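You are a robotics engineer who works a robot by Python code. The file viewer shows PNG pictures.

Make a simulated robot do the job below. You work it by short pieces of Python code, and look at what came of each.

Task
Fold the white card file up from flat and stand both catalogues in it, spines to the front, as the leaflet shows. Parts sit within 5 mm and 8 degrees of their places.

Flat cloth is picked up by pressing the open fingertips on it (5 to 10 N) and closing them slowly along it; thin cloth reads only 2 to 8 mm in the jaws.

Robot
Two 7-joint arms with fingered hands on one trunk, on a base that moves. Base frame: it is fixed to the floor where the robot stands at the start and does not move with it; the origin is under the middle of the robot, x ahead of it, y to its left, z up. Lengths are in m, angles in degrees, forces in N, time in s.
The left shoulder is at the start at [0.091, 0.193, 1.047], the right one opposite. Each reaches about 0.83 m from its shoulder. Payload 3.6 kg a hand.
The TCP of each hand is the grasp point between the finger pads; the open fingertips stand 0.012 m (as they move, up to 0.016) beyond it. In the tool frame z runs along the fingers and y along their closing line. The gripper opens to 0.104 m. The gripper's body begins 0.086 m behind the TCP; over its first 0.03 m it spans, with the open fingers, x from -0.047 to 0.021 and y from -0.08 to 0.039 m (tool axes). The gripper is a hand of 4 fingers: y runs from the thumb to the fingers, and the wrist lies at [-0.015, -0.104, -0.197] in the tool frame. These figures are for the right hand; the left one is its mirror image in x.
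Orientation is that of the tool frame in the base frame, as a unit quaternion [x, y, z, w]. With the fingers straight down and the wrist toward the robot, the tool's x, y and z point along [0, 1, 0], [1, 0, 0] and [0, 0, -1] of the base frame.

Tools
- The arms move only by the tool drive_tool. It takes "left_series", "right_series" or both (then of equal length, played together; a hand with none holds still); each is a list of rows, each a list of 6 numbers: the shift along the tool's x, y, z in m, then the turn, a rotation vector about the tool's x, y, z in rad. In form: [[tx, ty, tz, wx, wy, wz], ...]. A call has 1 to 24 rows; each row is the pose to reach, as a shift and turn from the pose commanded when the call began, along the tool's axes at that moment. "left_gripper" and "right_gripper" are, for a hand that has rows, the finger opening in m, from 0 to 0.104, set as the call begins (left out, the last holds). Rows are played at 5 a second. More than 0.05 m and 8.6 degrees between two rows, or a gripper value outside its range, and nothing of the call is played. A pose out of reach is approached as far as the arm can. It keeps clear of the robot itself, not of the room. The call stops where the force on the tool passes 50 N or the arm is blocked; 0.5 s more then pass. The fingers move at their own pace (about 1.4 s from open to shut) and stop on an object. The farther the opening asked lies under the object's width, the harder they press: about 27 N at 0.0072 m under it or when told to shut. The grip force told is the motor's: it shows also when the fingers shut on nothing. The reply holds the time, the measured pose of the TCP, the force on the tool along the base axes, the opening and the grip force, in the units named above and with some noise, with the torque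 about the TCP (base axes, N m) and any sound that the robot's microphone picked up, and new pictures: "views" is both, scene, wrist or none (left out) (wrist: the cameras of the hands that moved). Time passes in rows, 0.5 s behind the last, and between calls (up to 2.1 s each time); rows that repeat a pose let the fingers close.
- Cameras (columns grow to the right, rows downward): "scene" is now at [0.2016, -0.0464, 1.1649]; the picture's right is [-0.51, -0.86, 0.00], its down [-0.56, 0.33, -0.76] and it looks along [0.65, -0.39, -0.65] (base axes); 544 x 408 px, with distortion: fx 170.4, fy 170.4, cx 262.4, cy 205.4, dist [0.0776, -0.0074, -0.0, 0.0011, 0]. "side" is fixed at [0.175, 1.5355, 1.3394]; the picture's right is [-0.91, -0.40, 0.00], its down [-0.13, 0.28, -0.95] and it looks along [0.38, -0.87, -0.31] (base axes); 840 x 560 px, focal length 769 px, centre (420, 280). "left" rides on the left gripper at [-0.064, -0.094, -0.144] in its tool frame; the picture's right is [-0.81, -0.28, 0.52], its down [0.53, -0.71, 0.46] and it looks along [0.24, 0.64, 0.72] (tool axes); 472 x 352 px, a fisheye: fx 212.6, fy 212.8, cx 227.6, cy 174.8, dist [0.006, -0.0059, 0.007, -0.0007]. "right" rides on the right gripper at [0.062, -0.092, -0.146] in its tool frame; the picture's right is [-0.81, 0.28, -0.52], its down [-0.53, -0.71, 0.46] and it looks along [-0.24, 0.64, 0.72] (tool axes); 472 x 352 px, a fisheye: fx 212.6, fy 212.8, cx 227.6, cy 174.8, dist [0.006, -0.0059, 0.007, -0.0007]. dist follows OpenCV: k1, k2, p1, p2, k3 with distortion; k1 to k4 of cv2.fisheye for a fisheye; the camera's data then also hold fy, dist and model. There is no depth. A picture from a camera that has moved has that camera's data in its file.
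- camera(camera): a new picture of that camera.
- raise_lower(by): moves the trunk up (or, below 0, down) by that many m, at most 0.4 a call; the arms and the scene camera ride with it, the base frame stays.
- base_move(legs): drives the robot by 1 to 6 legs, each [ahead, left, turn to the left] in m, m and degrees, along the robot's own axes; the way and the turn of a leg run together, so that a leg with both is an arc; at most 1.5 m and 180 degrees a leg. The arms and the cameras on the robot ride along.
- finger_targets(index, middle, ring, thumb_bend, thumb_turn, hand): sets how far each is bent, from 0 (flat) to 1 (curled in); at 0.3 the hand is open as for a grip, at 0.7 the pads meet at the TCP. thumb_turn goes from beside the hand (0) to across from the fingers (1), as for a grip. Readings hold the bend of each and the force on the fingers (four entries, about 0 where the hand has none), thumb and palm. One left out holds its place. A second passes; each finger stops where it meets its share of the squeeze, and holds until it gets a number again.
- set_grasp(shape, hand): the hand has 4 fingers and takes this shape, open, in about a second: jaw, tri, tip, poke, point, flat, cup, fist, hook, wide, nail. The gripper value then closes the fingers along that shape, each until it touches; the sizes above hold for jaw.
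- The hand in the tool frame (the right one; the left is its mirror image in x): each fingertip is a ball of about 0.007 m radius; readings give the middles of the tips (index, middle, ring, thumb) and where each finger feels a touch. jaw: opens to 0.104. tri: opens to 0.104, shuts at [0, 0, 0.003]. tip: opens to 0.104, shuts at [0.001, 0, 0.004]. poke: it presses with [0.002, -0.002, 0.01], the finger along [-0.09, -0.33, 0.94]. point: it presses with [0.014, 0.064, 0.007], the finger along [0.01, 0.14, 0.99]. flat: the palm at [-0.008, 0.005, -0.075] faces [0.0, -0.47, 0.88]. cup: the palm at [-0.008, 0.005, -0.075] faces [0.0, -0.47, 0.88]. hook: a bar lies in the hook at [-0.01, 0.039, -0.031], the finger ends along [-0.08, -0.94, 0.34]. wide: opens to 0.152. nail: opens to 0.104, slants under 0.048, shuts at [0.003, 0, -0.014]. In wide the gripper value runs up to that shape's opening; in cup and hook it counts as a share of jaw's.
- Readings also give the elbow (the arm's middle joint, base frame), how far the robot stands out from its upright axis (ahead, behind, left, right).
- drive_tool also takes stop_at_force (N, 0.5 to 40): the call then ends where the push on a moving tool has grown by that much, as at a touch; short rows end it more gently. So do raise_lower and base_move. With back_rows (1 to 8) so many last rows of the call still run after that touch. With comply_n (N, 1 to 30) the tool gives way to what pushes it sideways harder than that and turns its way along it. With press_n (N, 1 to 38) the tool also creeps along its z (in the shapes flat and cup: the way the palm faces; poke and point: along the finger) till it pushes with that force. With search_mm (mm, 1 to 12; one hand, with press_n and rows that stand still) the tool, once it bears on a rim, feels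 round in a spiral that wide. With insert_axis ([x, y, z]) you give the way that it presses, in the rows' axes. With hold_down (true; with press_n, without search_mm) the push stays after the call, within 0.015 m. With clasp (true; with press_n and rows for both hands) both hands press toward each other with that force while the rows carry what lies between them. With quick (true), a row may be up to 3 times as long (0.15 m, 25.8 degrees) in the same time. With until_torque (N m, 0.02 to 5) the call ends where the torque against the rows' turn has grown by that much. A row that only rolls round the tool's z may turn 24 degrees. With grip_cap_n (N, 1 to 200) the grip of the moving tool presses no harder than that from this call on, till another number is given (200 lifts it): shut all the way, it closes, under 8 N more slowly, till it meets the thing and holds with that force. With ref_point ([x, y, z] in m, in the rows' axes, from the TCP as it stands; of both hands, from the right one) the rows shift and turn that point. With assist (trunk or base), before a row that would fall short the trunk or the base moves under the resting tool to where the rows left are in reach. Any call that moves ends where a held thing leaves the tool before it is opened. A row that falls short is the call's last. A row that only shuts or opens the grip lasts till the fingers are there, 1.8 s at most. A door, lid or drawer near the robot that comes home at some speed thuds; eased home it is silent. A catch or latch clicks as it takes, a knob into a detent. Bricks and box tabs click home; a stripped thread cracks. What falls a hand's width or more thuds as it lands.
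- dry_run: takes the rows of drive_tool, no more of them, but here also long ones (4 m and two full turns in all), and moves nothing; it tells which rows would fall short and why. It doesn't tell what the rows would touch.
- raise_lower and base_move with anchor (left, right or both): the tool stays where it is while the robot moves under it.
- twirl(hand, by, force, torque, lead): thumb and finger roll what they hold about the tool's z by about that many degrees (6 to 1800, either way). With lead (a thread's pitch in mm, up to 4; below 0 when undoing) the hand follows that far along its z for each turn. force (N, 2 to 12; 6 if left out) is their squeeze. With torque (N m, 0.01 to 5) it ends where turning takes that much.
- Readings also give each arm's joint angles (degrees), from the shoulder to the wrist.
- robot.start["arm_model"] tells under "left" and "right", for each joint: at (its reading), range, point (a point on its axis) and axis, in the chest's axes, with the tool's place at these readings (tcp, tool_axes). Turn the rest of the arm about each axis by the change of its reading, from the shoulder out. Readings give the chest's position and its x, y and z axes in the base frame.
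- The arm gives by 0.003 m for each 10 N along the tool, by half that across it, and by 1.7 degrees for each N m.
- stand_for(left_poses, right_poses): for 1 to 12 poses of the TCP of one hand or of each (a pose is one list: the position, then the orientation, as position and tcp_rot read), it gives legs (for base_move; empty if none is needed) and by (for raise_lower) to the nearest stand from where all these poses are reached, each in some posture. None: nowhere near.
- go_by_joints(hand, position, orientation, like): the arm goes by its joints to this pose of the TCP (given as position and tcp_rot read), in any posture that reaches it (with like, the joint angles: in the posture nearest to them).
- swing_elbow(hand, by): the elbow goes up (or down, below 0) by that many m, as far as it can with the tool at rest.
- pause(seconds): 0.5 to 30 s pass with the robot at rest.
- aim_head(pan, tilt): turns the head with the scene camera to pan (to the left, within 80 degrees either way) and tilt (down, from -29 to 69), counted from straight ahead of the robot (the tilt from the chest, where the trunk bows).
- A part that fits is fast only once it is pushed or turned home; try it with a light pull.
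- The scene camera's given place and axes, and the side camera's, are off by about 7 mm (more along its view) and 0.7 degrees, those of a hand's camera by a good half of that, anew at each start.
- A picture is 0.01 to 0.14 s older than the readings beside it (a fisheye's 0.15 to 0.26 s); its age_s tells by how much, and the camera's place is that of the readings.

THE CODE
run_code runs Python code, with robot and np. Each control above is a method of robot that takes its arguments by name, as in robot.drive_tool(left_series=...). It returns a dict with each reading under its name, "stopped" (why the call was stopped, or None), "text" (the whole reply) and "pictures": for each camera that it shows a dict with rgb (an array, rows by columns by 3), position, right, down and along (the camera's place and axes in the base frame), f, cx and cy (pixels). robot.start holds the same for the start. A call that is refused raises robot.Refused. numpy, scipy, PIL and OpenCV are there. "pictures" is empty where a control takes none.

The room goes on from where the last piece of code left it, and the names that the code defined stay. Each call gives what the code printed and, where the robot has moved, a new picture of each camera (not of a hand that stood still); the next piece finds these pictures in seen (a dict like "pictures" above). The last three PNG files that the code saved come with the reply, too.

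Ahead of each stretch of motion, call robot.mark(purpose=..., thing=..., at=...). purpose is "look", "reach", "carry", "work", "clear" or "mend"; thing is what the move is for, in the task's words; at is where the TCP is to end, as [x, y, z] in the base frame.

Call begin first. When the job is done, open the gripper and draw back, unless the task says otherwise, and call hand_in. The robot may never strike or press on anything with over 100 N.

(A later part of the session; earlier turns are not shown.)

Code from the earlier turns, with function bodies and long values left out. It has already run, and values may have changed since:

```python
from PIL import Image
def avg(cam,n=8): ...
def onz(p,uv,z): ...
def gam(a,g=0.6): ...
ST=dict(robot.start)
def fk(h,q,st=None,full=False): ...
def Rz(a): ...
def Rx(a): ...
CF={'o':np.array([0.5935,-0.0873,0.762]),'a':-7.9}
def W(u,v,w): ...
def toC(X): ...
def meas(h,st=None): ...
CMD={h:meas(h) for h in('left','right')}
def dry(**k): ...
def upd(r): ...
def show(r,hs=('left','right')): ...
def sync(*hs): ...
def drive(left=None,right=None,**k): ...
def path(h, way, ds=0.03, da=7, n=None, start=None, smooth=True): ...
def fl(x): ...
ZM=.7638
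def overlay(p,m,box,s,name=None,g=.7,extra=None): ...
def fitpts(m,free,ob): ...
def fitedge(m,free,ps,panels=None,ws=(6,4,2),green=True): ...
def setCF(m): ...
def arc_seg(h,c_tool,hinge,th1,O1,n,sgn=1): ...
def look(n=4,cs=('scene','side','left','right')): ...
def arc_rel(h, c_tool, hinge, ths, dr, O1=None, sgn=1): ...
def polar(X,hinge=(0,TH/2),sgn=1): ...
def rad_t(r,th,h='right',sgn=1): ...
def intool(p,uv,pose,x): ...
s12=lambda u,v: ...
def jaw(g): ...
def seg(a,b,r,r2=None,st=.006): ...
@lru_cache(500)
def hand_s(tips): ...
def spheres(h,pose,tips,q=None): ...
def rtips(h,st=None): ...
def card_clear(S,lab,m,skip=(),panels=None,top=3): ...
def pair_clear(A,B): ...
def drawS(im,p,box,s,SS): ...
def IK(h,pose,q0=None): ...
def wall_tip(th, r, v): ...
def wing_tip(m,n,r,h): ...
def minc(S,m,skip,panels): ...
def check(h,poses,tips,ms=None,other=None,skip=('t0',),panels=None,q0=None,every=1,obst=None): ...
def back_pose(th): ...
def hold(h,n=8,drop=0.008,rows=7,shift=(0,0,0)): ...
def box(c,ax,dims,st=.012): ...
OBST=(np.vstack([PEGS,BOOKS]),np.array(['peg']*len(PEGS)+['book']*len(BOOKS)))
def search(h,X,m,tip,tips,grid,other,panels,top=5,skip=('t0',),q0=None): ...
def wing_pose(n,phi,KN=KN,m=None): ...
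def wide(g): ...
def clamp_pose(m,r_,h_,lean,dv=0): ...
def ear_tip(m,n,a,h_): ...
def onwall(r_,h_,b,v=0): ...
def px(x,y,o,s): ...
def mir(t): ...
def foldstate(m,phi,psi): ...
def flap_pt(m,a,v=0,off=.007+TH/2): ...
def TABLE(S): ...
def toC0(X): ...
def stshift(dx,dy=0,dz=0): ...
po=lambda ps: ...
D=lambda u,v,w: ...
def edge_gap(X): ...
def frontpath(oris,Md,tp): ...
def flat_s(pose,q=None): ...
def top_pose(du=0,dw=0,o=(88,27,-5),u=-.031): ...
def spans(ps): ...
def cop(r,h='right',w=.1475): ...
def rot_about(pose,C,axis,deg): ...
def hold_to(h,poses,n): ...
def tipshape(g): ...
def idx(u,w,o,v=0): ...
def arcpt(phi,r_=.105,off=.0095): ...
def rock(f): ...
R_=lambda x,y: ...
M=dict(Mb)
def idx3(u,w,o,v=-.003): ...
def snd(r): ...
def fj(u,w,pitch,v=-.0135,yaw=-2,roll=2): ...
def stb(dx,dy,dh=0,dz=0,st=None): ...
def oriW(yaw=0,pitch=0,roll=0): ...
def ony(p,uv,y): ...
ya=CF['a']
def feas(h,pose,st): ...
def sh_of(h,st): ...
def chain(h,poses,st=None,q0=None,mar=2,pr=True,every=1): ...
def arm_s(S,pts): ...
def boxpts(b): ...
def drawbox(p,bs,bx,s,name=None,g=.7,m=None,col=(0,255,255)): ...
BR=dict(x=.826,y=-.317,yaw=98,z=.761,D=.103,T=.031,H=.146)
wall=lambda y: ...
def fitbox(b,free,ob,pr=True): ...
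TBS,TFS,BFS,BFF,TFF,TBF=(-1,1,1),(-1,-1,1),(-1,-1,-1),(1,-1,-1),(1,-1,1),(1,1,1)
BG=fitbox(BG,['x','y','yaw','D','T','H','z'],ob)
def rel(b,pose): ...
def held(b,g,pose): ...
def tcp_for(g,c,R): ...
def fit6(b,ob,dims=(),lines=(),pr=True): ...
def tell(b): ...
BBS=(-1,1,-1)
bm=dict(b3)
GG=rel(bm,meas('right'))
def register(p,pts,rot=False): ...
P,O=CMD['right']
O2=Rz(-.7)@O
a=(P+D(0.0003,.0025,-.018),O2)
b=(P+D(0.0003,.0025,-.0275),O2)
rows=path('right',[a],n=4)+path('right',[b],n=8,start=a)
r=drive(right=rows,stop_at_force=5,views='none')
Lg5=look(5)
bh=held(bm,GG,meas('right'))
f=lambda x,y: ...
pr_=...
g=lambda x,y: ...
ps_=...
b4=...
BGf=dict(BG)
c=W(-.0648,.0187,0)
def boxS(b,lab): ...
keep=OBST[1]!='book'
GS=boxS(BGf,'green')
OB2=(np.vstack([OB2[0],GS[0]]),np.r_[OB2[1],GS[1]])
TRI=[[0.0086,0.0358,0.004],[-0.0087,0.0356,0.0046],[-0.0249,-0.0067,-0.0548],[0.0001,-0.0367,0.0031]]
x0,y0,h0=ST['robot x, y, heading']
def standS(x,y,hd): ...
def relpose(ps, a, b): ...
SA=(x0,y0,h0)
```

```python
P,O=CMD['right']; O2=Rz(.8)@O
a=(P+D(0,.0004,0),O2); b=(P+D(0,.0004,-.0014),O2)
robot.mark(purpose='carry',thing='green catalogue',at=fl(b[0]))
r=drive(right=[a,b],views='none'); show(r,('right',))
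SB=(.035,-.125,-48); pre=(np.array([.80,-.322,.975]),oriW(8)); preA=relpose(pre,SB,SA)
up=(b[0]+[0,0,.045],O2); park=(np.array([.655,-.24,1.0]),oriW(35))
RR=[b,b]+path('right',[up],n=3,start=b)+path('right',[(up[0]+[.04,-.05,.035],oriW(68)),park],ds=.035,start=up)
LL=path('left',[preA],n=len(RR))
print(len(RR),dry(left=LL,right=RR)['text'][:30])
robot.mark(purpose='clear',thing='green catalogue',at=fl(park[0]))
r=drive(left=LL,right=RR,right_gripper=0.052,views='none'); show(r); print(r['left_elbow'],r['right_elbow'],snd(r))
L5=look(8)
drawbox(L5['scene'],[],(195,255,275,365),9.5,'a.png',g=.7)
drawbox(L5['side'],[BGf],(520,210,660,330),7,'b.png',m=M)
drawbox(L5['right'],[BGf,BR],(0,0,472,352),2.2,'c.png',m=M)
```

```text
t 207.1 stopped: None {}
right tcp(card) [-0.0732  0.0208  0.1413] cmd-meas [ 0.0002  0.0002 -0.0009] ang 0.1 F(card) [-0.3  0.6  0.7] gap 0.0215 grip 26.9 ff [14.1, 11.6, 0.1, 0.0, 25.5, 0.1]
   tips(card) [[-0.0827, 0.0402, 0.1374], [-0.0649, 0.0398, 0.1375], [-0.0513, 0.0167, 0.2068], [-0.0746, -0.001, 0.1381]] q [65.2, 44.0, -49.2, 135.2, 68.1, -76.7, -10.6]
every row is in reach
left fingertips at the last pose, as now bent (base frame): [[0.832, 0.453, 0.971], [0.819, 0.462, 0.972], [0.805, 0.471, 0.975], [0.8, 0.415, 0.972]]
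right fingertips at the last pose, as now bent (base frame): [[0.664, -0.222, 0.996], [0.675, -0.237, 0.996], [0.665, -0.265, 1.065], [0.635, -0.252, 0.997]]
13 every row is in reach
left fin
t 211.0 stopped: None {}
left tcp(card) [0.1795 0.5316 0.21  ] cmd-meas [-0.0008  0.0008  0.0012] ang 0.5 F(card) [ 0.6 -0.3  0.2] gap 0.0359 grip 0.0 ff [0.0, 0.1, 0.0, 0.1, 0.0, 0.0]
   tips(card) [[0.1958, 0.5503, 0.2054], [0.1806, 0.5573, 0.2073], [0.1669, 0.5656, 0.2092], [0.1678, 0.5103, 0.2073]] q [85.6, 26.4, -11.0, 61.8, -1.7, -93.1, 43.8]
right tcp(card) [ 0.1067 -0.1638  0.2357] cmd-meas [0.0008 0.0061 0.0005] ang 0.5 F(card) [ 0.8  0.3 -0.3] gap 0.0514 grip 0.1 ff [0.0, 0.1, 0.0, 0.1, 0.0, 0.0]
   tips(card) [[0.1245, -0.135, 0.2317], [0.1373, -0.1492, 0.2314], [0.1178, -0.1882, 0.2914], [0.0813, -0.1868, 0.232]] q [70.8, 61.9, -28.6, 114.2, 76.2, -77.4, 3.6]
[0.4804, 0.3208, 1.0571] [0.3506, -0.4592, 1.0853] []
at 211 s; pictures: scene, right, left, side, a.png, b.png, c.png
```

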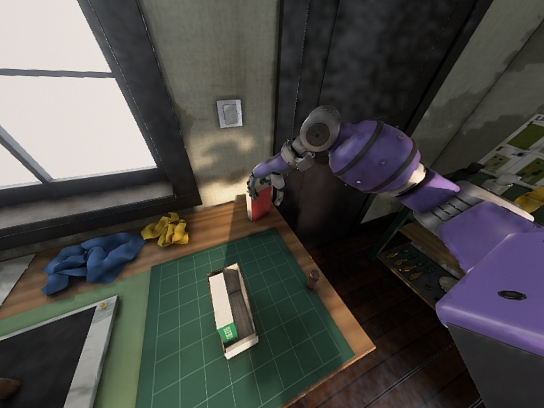

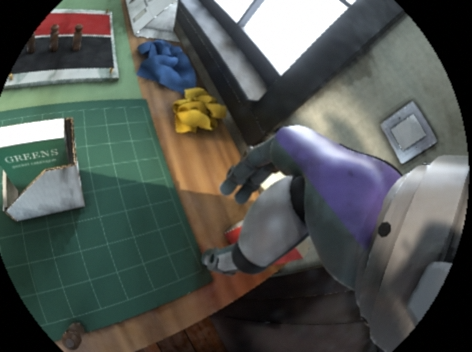

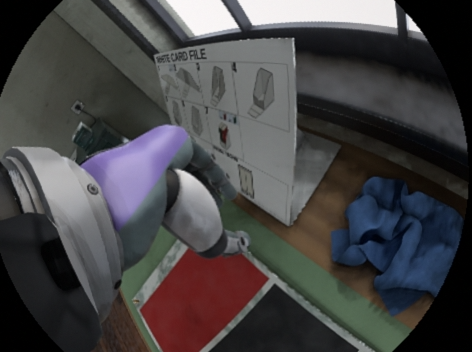

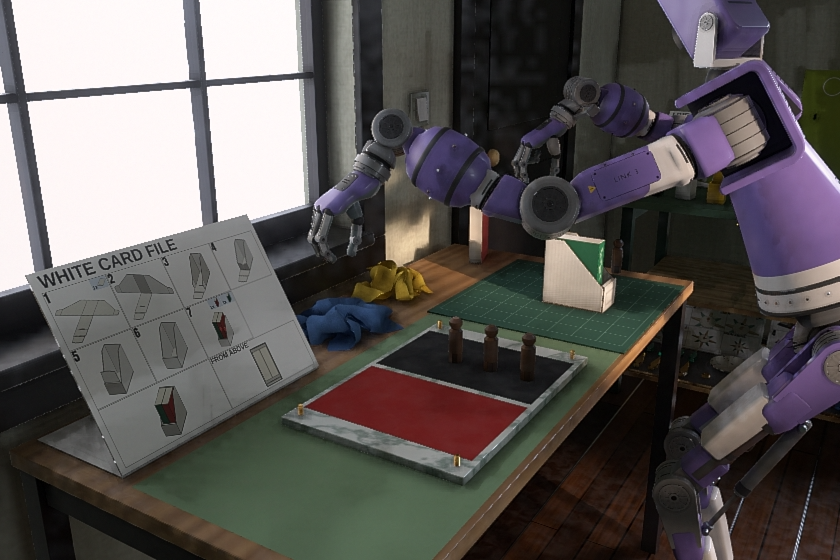

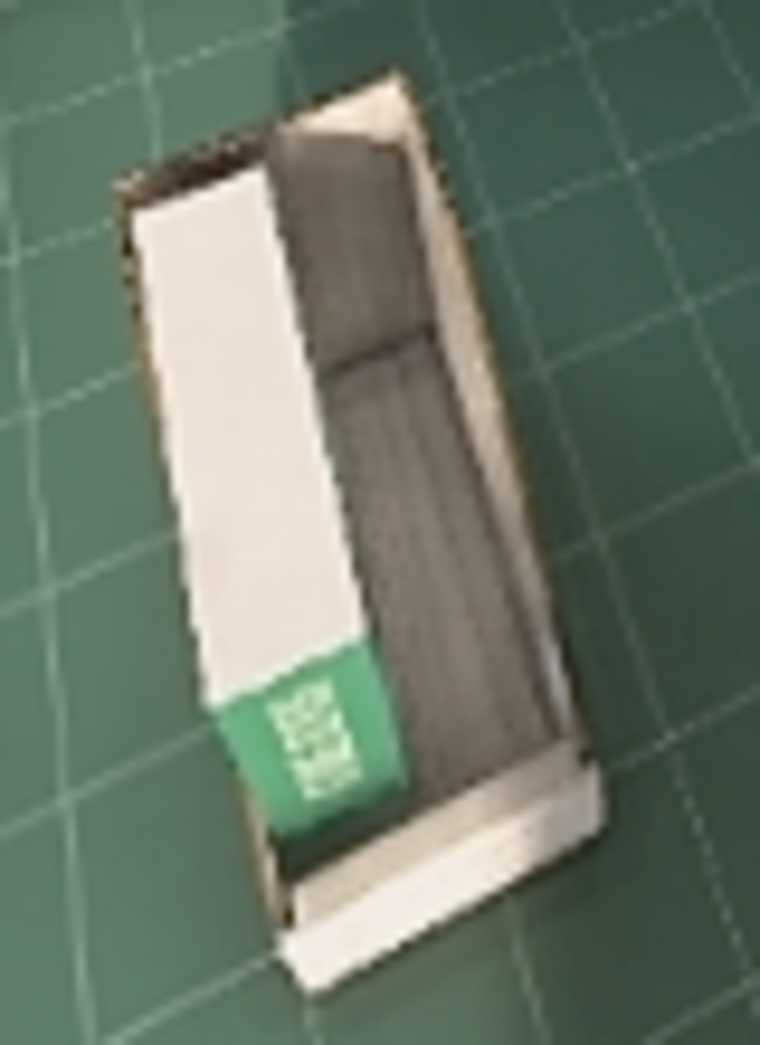

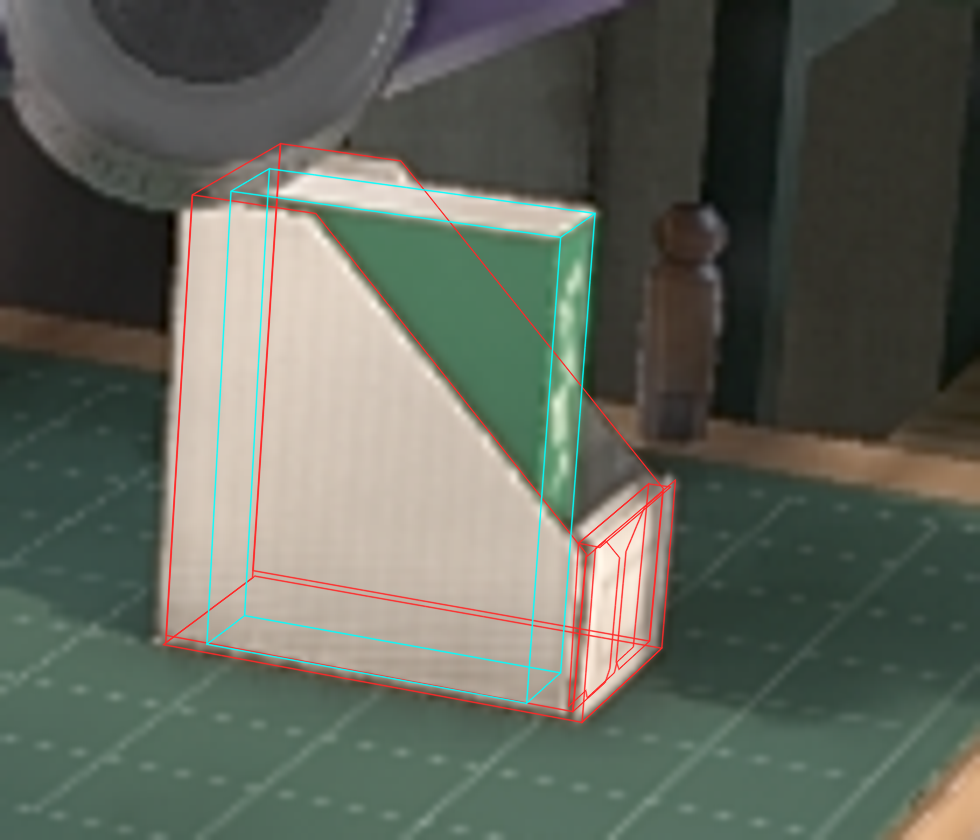

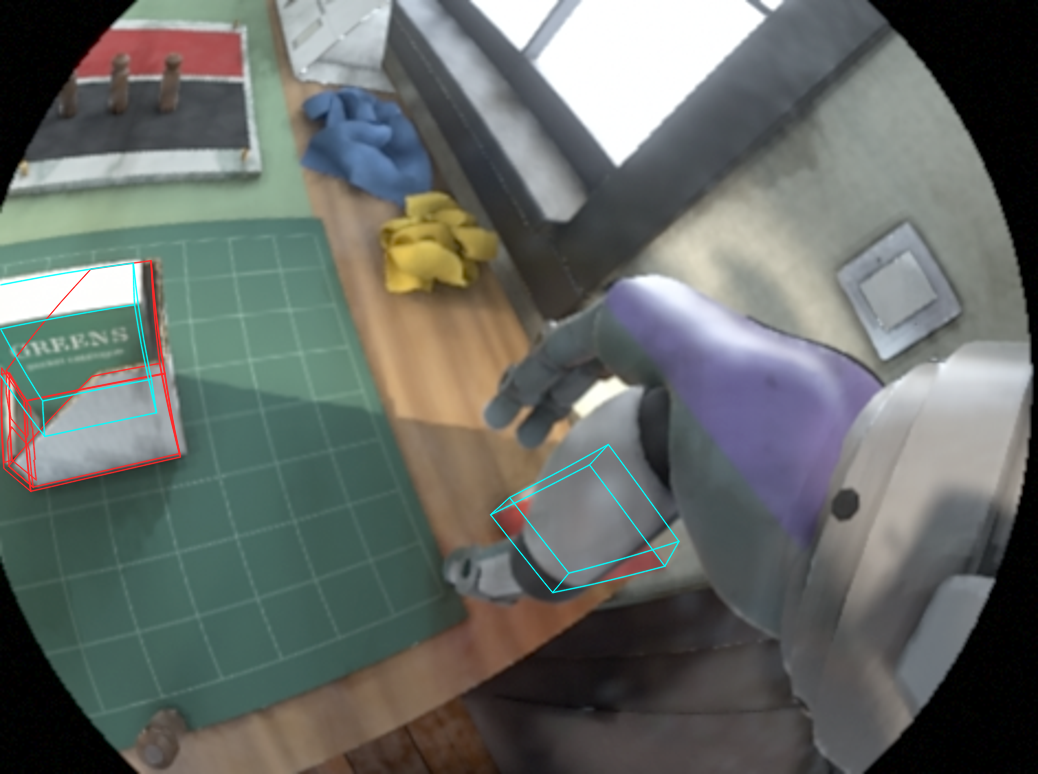

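```python
Ll=avg('left',16); Ls=avg('side',12)
Image.fromarray(gam(Ll['rgb'],.6)).crop((195,85,305,225)).resize((880,1120),Image.LANCZOS).save('a.png')
Image.fromarray(gam(Ls['rgb'],.6)).crop((135,285,300,450)).resize((1072,1072),Image.LANCZOS).save('b.png')
```

```text
at 211 s; pictures: a.png, b.png
```

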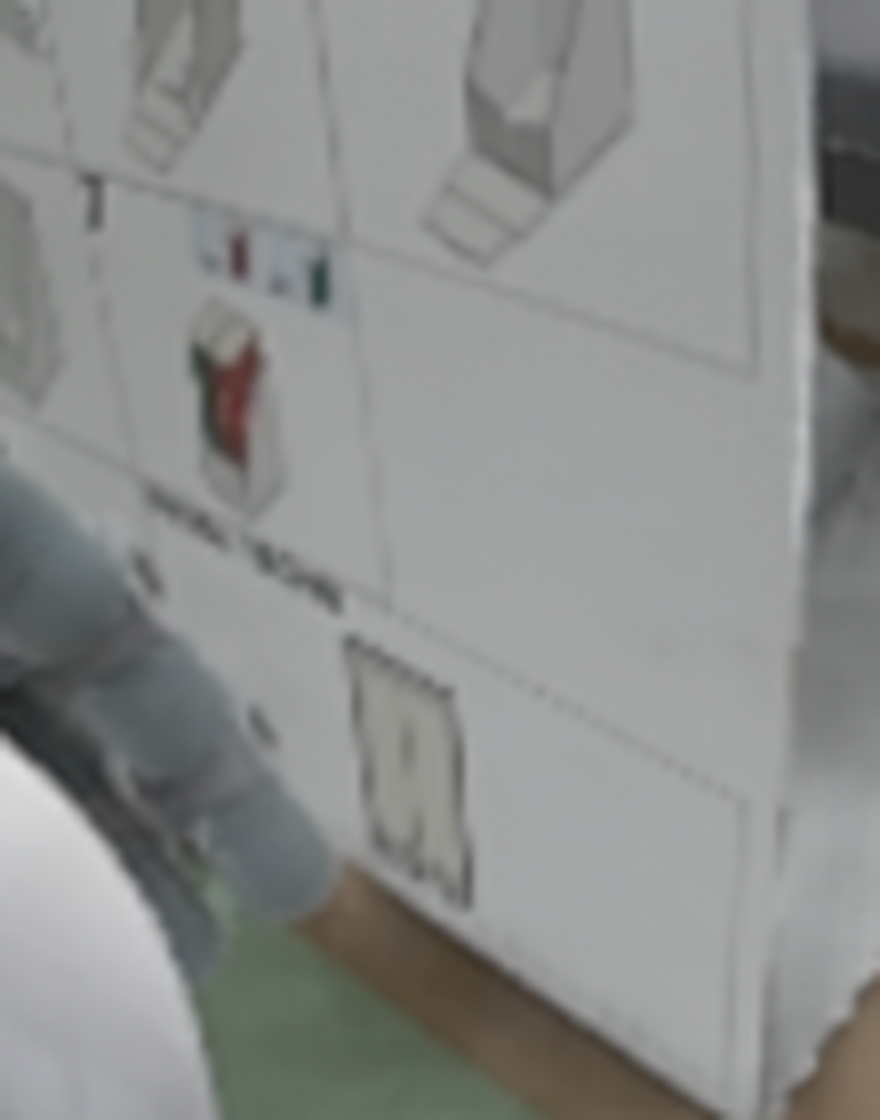

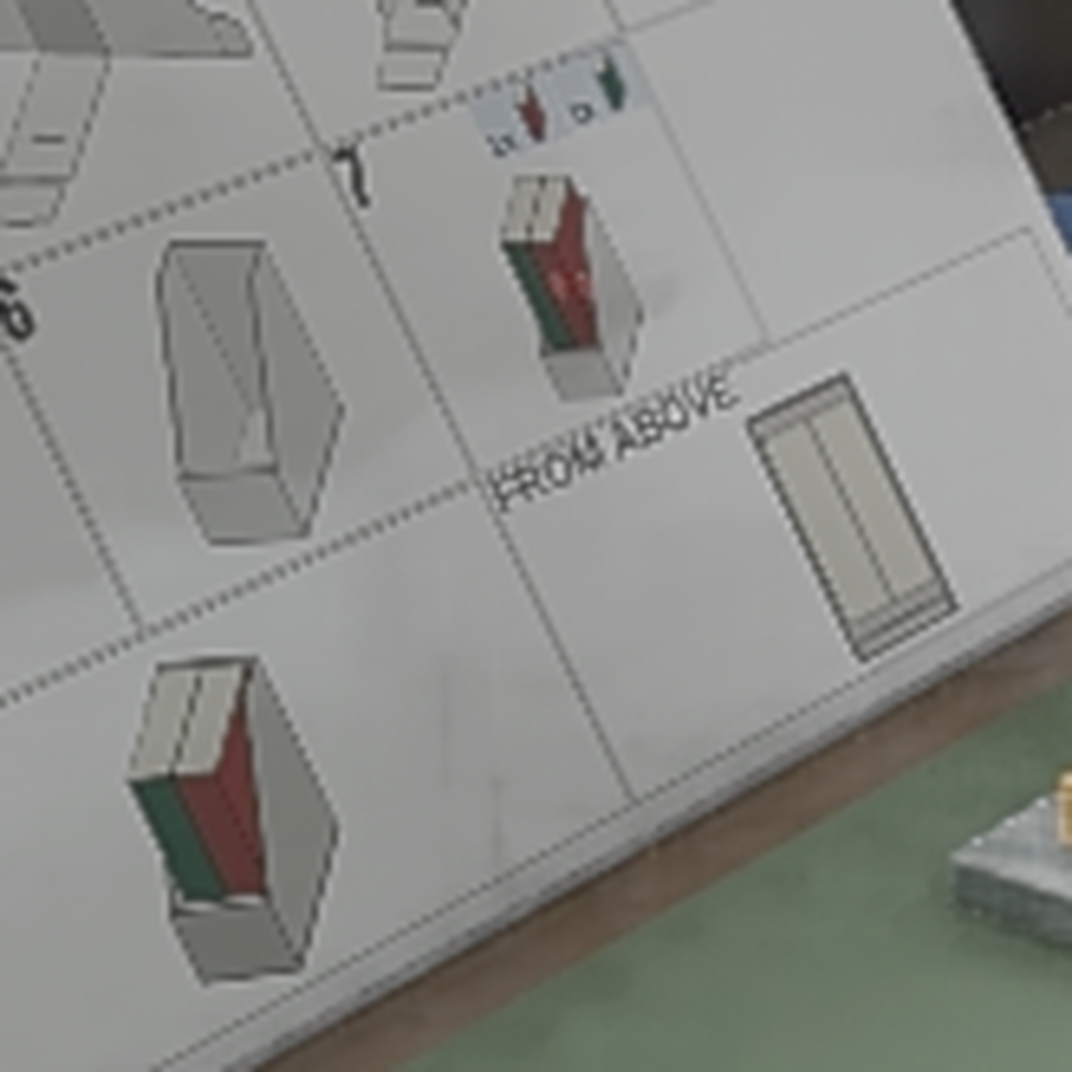

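```python
g=lambda x,y:px(x,y,(195,255),9.5)
S5=L5['scene']
for nm,uv,w in(('backL',g(116,188),.1473),('backR',g(400,68),.1473),('frontTL',g(276,938),.0558),('frontBL',g(310,997),.001),('frontTR',g(594,763),.0558),('frontBR',g(607,828),.001),('bkL',g(132,214),.150),('bkR',g(267,164),.150),('spL',g(207,712),.150),('spR',g(366,636),.150)):
    print(nm,toC(onz(S5,uv[None],ZM+w)[0]).round(4))
# sweep check
AL=arm_s(spheres('left',meas('left'),jaw(.104)),fk('left',np.array(ST['left_joint angles']),full=True)[2]); AR=arm_s(spheres('right',meas('right'),TRI),fk('right',np.array(ST['right_joint angles']),full=True)[2])
RS=boxS(BR,'red'); OB3=(np.vstack([OB2[0],RS[0]]),np.r_[OB2[1],RS[1]])
SA=tuple(ST['robot x, y, heading'])
for t in np.linspace(0,1,7):
    s=np.array(SA)+t*(np.array(SB)-SA); mv=lambda A:(np.c_[relpose((A[0][0,:3],np.eye(3)),SA,s)[0]+(A[0][:,:3]-A[0][0,:3])@Rz(s[2]-SA[2]).T,A[0][:,3]],A[1])
    a,b=mv(AL),mv(AR); print(round(t,2),pair_clear(a,OB3),pair_clear(b,OB3),'wall',round(float((wall(a[0][:,1])-a[0][:,0]-a[0][:,3]).min()),3))
```

```text
backL [-0.001   0.0369  0.1473]
backR [ 0.0022 -0.0369  0.1473]
frontTL [-0.133   0.0391  0.0558]
frontBL [-0.1343  0.0386  0.001 ]
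frontTR [-0.1333 -0.0368  0.0558]
frontBR [-0.1346 -0.0389  0.001 ]
bkL [-0.0109  0.0341  0.15  ]
bkR [-0.0116  0.0013  0.15  ]
spL [-0.1166  0.0362  0.15  ]
spR [-0.1173  0.0046  0.15  ]
0.0 (147, 'arm', 'peg') (143, 't1', 'red') wall 0.224
0.17 (176, 'arm', 'peg') (171, 't3', 'peg') wall 0.169
0.33 (200, 'arm', 'green') (186, 't3', 'peg') wall 0.127
0.5 (142, 'arm', 'green') (218, 't0', 'peg') wall 0.099
0.67 (98, 'arm', 'green') (281, 't0', 'peg') wall 0.088
0.83 (83, 't3', 'red') (359, 't0', 'peg') wall 0.093
1.0 (57, 't1', 'red') (444, 't0', 'peg') wall 0.114
at 211 s; pictures: none, as the robot has not moved
```

```python
th=SB[2]-SA[2]; d=Rz(-SA[2]-th/2)@np.array([SB[0]-SA[0],SB[1]-SA[1],0])/np.sinc(np.radians(th/2)/np.pi)
print(d,th)
robot.mark(purpose='reach',thing='red catalogue',at=fl(pre[0]))
r=upd(robot.set_grasp(shape='tri',hand='left'))
r=upd(robot.base_move(legs=[[float(d[0]),float(d[1]),float(th)]])); sync('left','right'); show(r); print(r['robot x, y, heading'],r['left_position'],r['left_elbow'])
robot.mark(purpose='look',thing='red catalogue and card file',at=fl(CMD['left'][0]))
r=upd(robot.aim_head(pan=52,tilt=45))
L6=look(6)
drawbox(L6['left'],[BR],(150,110,390,330),4.5,'a.png')
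drawbox(L6['scene'],[BR,BGf],(170,100,400,300),4.6,'b.png',m=M)
drawbox(L6['side'],[BR],(440,150,540,280),8,'c.png')
```

```text
[-0.0605 -0.1678  0.    ] -47.9
t 214.8 stopped: None {}
left tcp(card) [ 0.2589 -0.2297  0.211 ] cmd-meas [0. 0. 0.] ang 0.0 F(card) [ 0.1  0.  -0.2] gap 0.0964 grip 0.0 ff [0.1, 0.0, 0.0, 0.0, 0.0, 0.1]
   tips(card) [[0.3181, -0.2236, 0.2081], [0.3146, -0.2063, 0.207], [0.2459, -0.2071, 0.2657], [0.2022, -0.2439, 0.2102]] q [85.5, 26.5, -11.0, 62.1, -1.8, -93.2, 43.8]
right tcp(card) [-0.3095 -0.6339  0.2361] cmd-meas [0. 0. 0.] ang 0.0 F(card) [-0.4 -0.2  0.7] gap 0.0514 grip 0.0 ff [0.1, 0.1, 0.0, 0.0, 0.0, 0.0]
   tips(card) [[-0.2761, -0.6281, 0.2321], [-0.2782, -0.6471, 0.2318], [-0.3204, -0.6583, 0.2918], [-0.3435, -0.6302, 0.2323]] q [70.7, 61.8, -28.7, 114.4, 76.0, -77.3, 3.7]
[0.0329, -0.1223, -48.7] [0.796, -0.3307, 0.9748] [0.4947, -0.1513, 1.058]
at 218 s; pictures: scene, right, left, side, a.png, b.png, c.png
```

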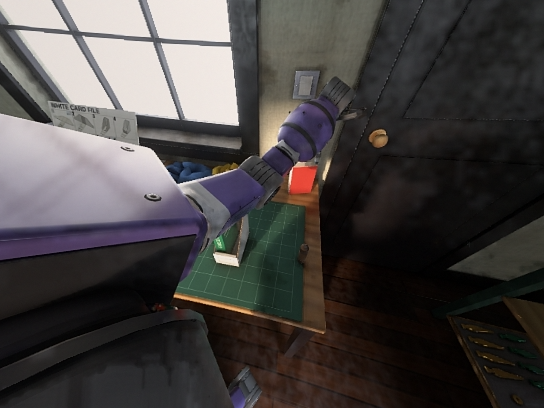

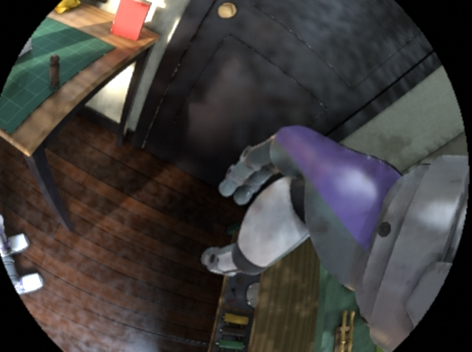

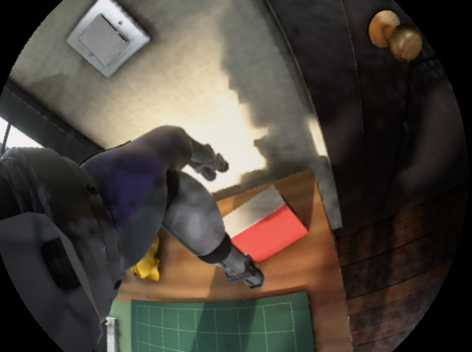

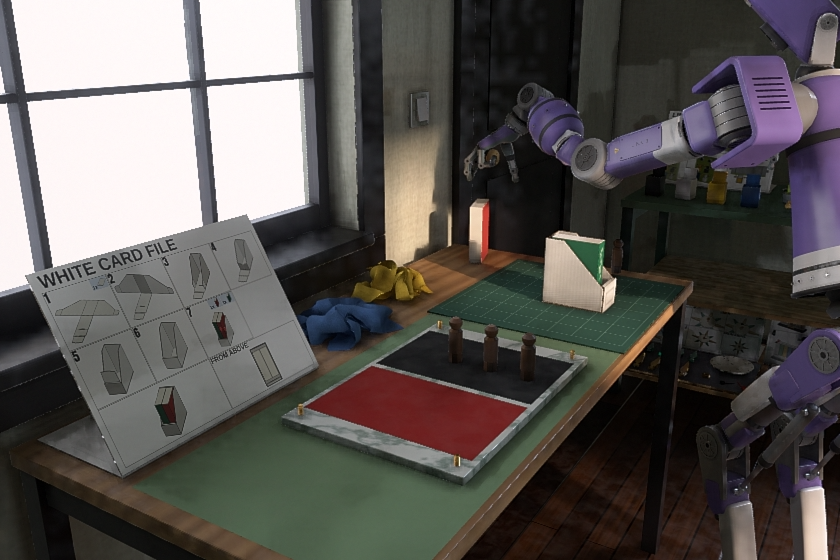

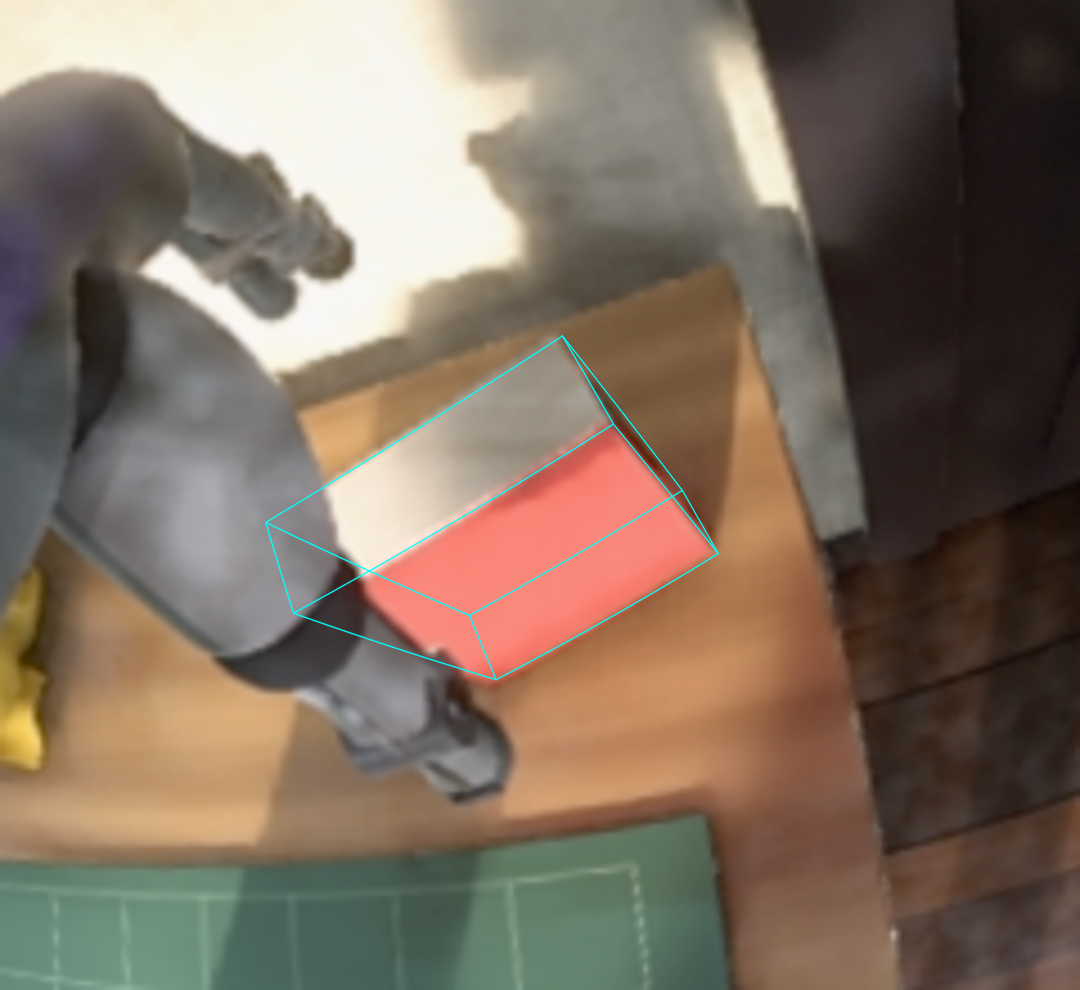

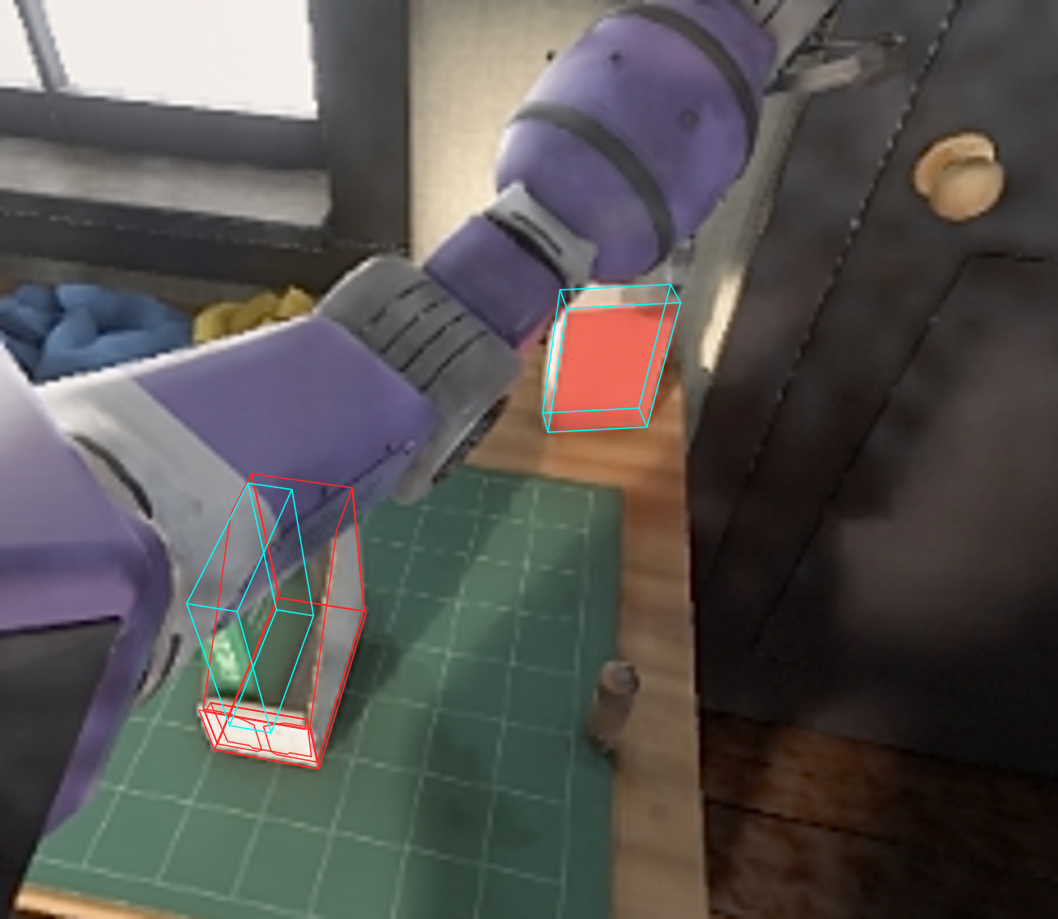

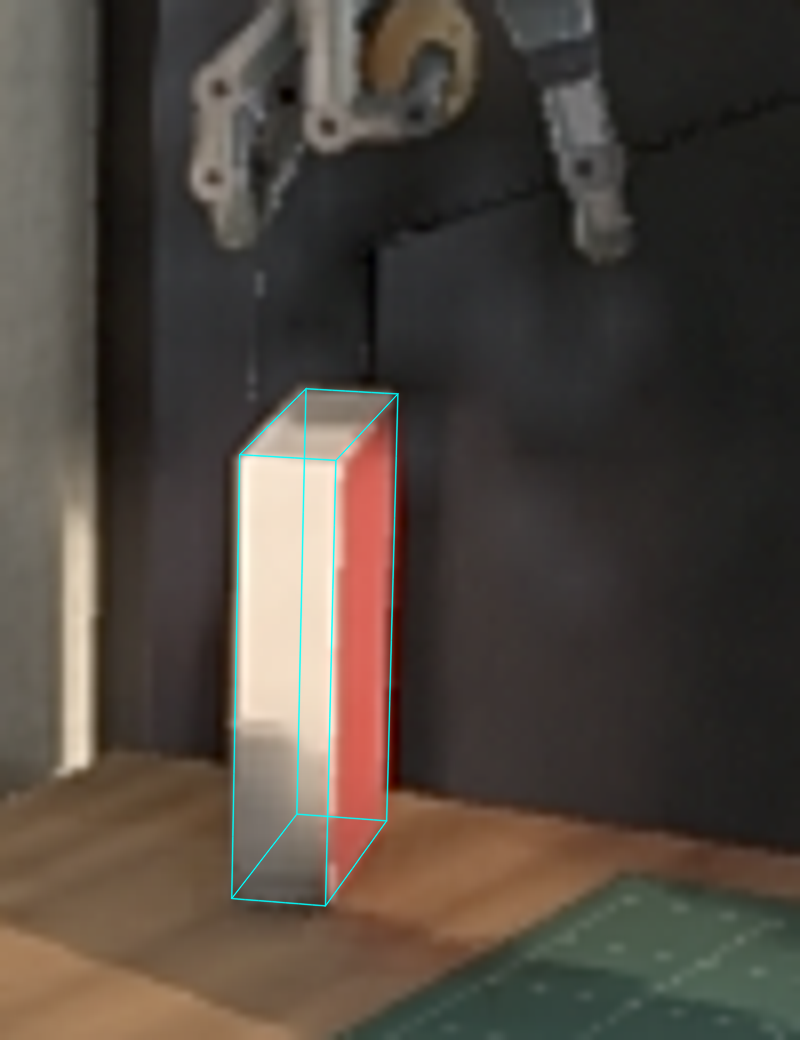

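```python
f=lambda x,y:px(x,y,(150,110),4.5); s_=lambda x,y:px(x,y,(440,150),8)
A,S_=L6['left'],L6['side']
ob=[(A,(-1,-1,1),f(558,335)),(A,(-1,1,1),f(610,422)),(A,(-1,1,-1),f(718,552)),(A,(1,1,-1),f(492,684)),
    (S_,(1,-1,1),s_(238,455)),(S_,(1,1,1),s_(341,461)),(S_,(-1,1,1),s_(396,392)),(S_,(-1,-1,1),s_(303,388)),(S_,(1,-1,-1),s_(234,900)),(S_,(1,1,-1),s_(330,906))]
BR.update(D=.1038,T=.0315,H=.1465,z=.7612)
BR=fitbox(BR,['x','y','yaw','z'],ob); print(BR,BR['z']+BR['H'])
print(fitbox(BR,['x','y','yaw'],ob[:4])); print(fitbox(BR,['x','y','yaw','T','D','H','z'],ob))
drawbox(A,[BR],(205,170,325,275),9,'a.png')
Or=oriW(BR['yaw']-90); rP=np.array([BR['x'],BR['y'],BR['z']+BR['H']-.0055])+Rz(BR['yaw'])@[-.001,0,0]
GR=rel(BR,(rP,Or))
overR=tcp_for(GR,W(-.0645,-.017,.168+BR['H']/2),Rz(CF['a'])); downR=tcp_for(GR,W(-.0645,-.017,.017+BR['H']/2),Rz(CF['a']))
wayR=[(rP+[-.003,.002,.05],Or),(np.array([.74,-.265,1.035]),oriW(-20)),(np.array([.615,-.17,1.075]),oriW(-58)),overR]
r_=dry(left=[(rP,Or)]+wayR+[downR])
print(toC(overR[0]),toC(downR[0]),ST['left_fingertips'])
```

```text
res [-0.1 -0.1  0.2  0.2 -0.4  0.1  0.4 -0.1  0.4  0.  -0.2 -0.1 -0.   0.2 -0.1  0.  -0.1 -0.3 -0.1 -0.1]
{'x': 0.8255772564021189, 'y': -0.31597758459868075, 'yaw': 99.08223492258281, 'z': 0.7616482124005132, 'D': 0.1038, 'T': 0.0315, 'H': 0.1465} 0.9081482124005131
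res [-0.1 -0.1  0.2  0.2 -0.4  0.1  0.4 -0.2]
{'x': 0.8256747528316188, 'y': -0.3159724376855778, 'yaw': 99.00944008872035, 'z': 0.7616482124005132, 'D': 0.1038, 'T': 0.0315, 'H': 0.1465}
res [-0.  -0.1  0.2  0.1 -0.3  0.1  0.1  0.1  0.4  0.  -0.3 -0.1 -0.   0.1 -0.  -0.1 -0.1 -0.1 -0.2  0.1]
{'x': 0.8254272284850963, 'y': -0.31561498227390394, 'yaw': 99.09114019713388, 'z': 0.7614068232904074, 'D': 0.1048666054024971, 'T': 0.03134072863251605, 'H': 0.14696662856507195}
every row is in reach
left fingertips at the last pose, as now bent (base frame): [[0.486, -0.135, 0.919], [0.504, -0.138, 0.918], [0.528, -0.074, 0.977], [0.51, -0.02, 0.921]]
[-0.0655 -0.017   0.309 ] [-0.0655 -0.017   0.158 ] [[-0.0088, 0.0588, 0.0031], [0.0089, 0.0597, 0.0042], [0.0251, -0.0069, -0.0547], [0.0003, -0.0585, 0.0006]]
at 220 s; pictures: scene, side, a.png
```

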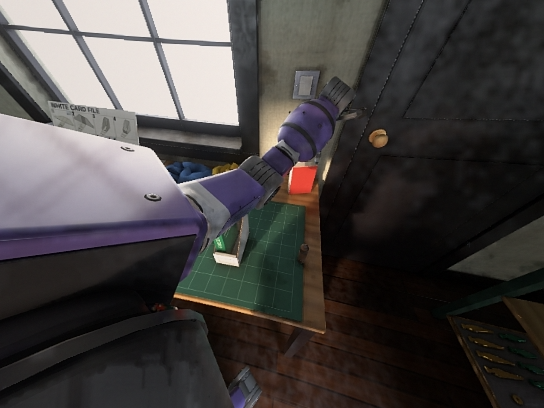

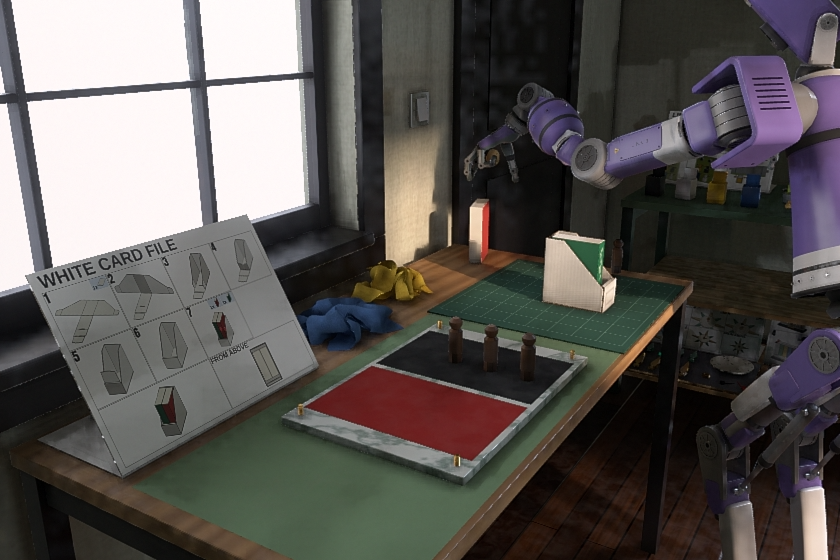

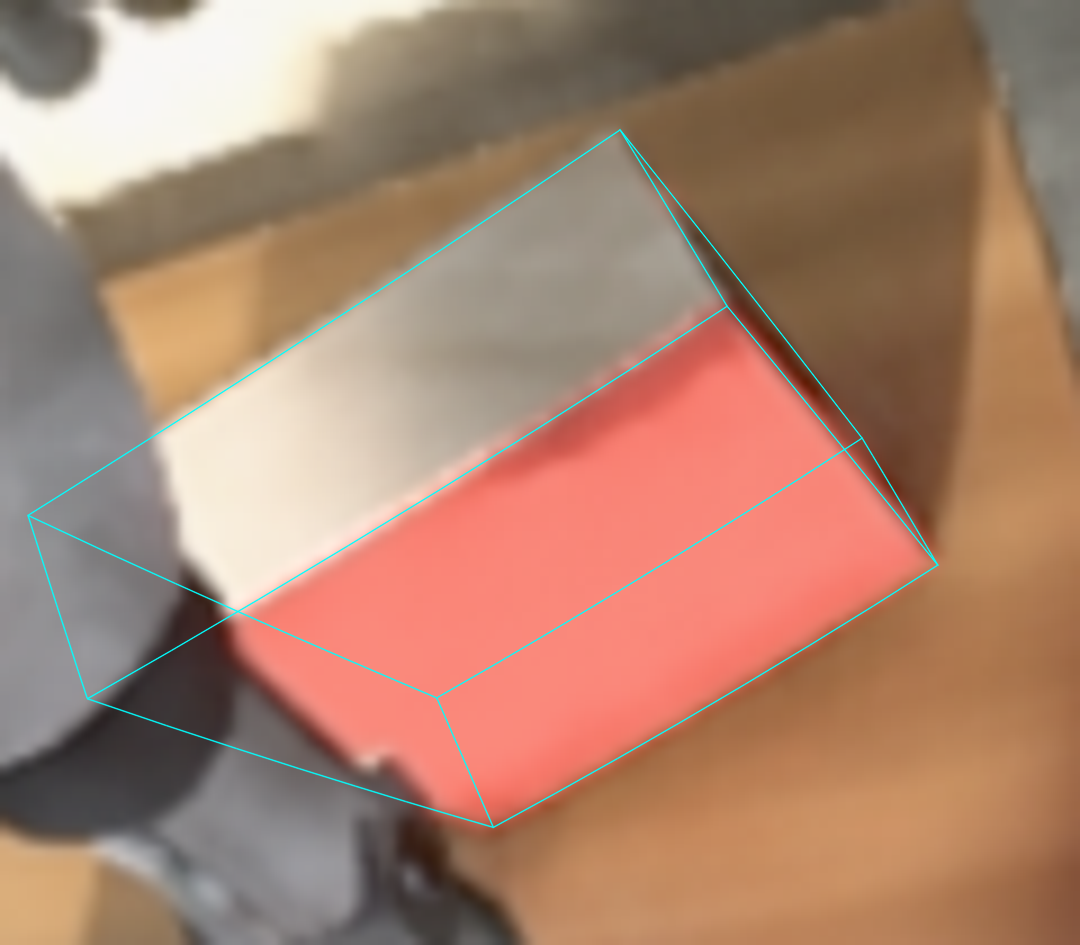

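```python
rP[2]=BR['z']+BR['H']-.0062
rows=path('left',[(rP+[-.008,-.002,.048],Or),(rP+[0,0,.028],Or)],ds=.022)
rows+=path('left',[(rP,Or)],n=3,start=rows[-1])
robot.mark(purpose='reach',thing='red catalogue',at=fl(rP))
r=drive(left=rows,left_gripper=0.058,grip_cap_n=200,views='none'); show(r,('left',)); print(r['left_fingertips'],meas('left')[0]-rP)
L7=look(4,('left','side'))
drawbox(L7['left'],[BR],(150,110,390,330),4.5,'a.png')
drawbox(L7['side'],[BR],(440,150,540,280),8,'c.png')
```

```text
t 221.6 stopped: None {}
left tcp(card) [ 0.29   -0.2131  0.1542] cmd-meas [-0.0033  0.0009 -0.0161] ang 2.3 F(card) [-1.8  1.2 24.5] gap 0.0567 grip 0.0 ff [16.3, 8.0, 0.0, 0.1, 0.1, 0.0]
   tips(card) [[0.3266, -0.2112, 0.1513], [0.3207, -0.1943, 0.1518], [0.2741, -0.1909, 0.2083], [0.2551, -0.2241, 0.1499]] q [84.0, 26.4, -10.8, 50.5, -4.0, -79.5, 47.0]
[[-0.0084, 0.0355, 0.0043], [0.0094, 0.0347, 0.0036], [0.0251, -0.0069, -0.0547], [-0.0006, -0.0367, 0.0029]] [ 0.0032 -0.0013  0.0161]
at 222 s; pictures: scene, left, side, a.png, c.png
```

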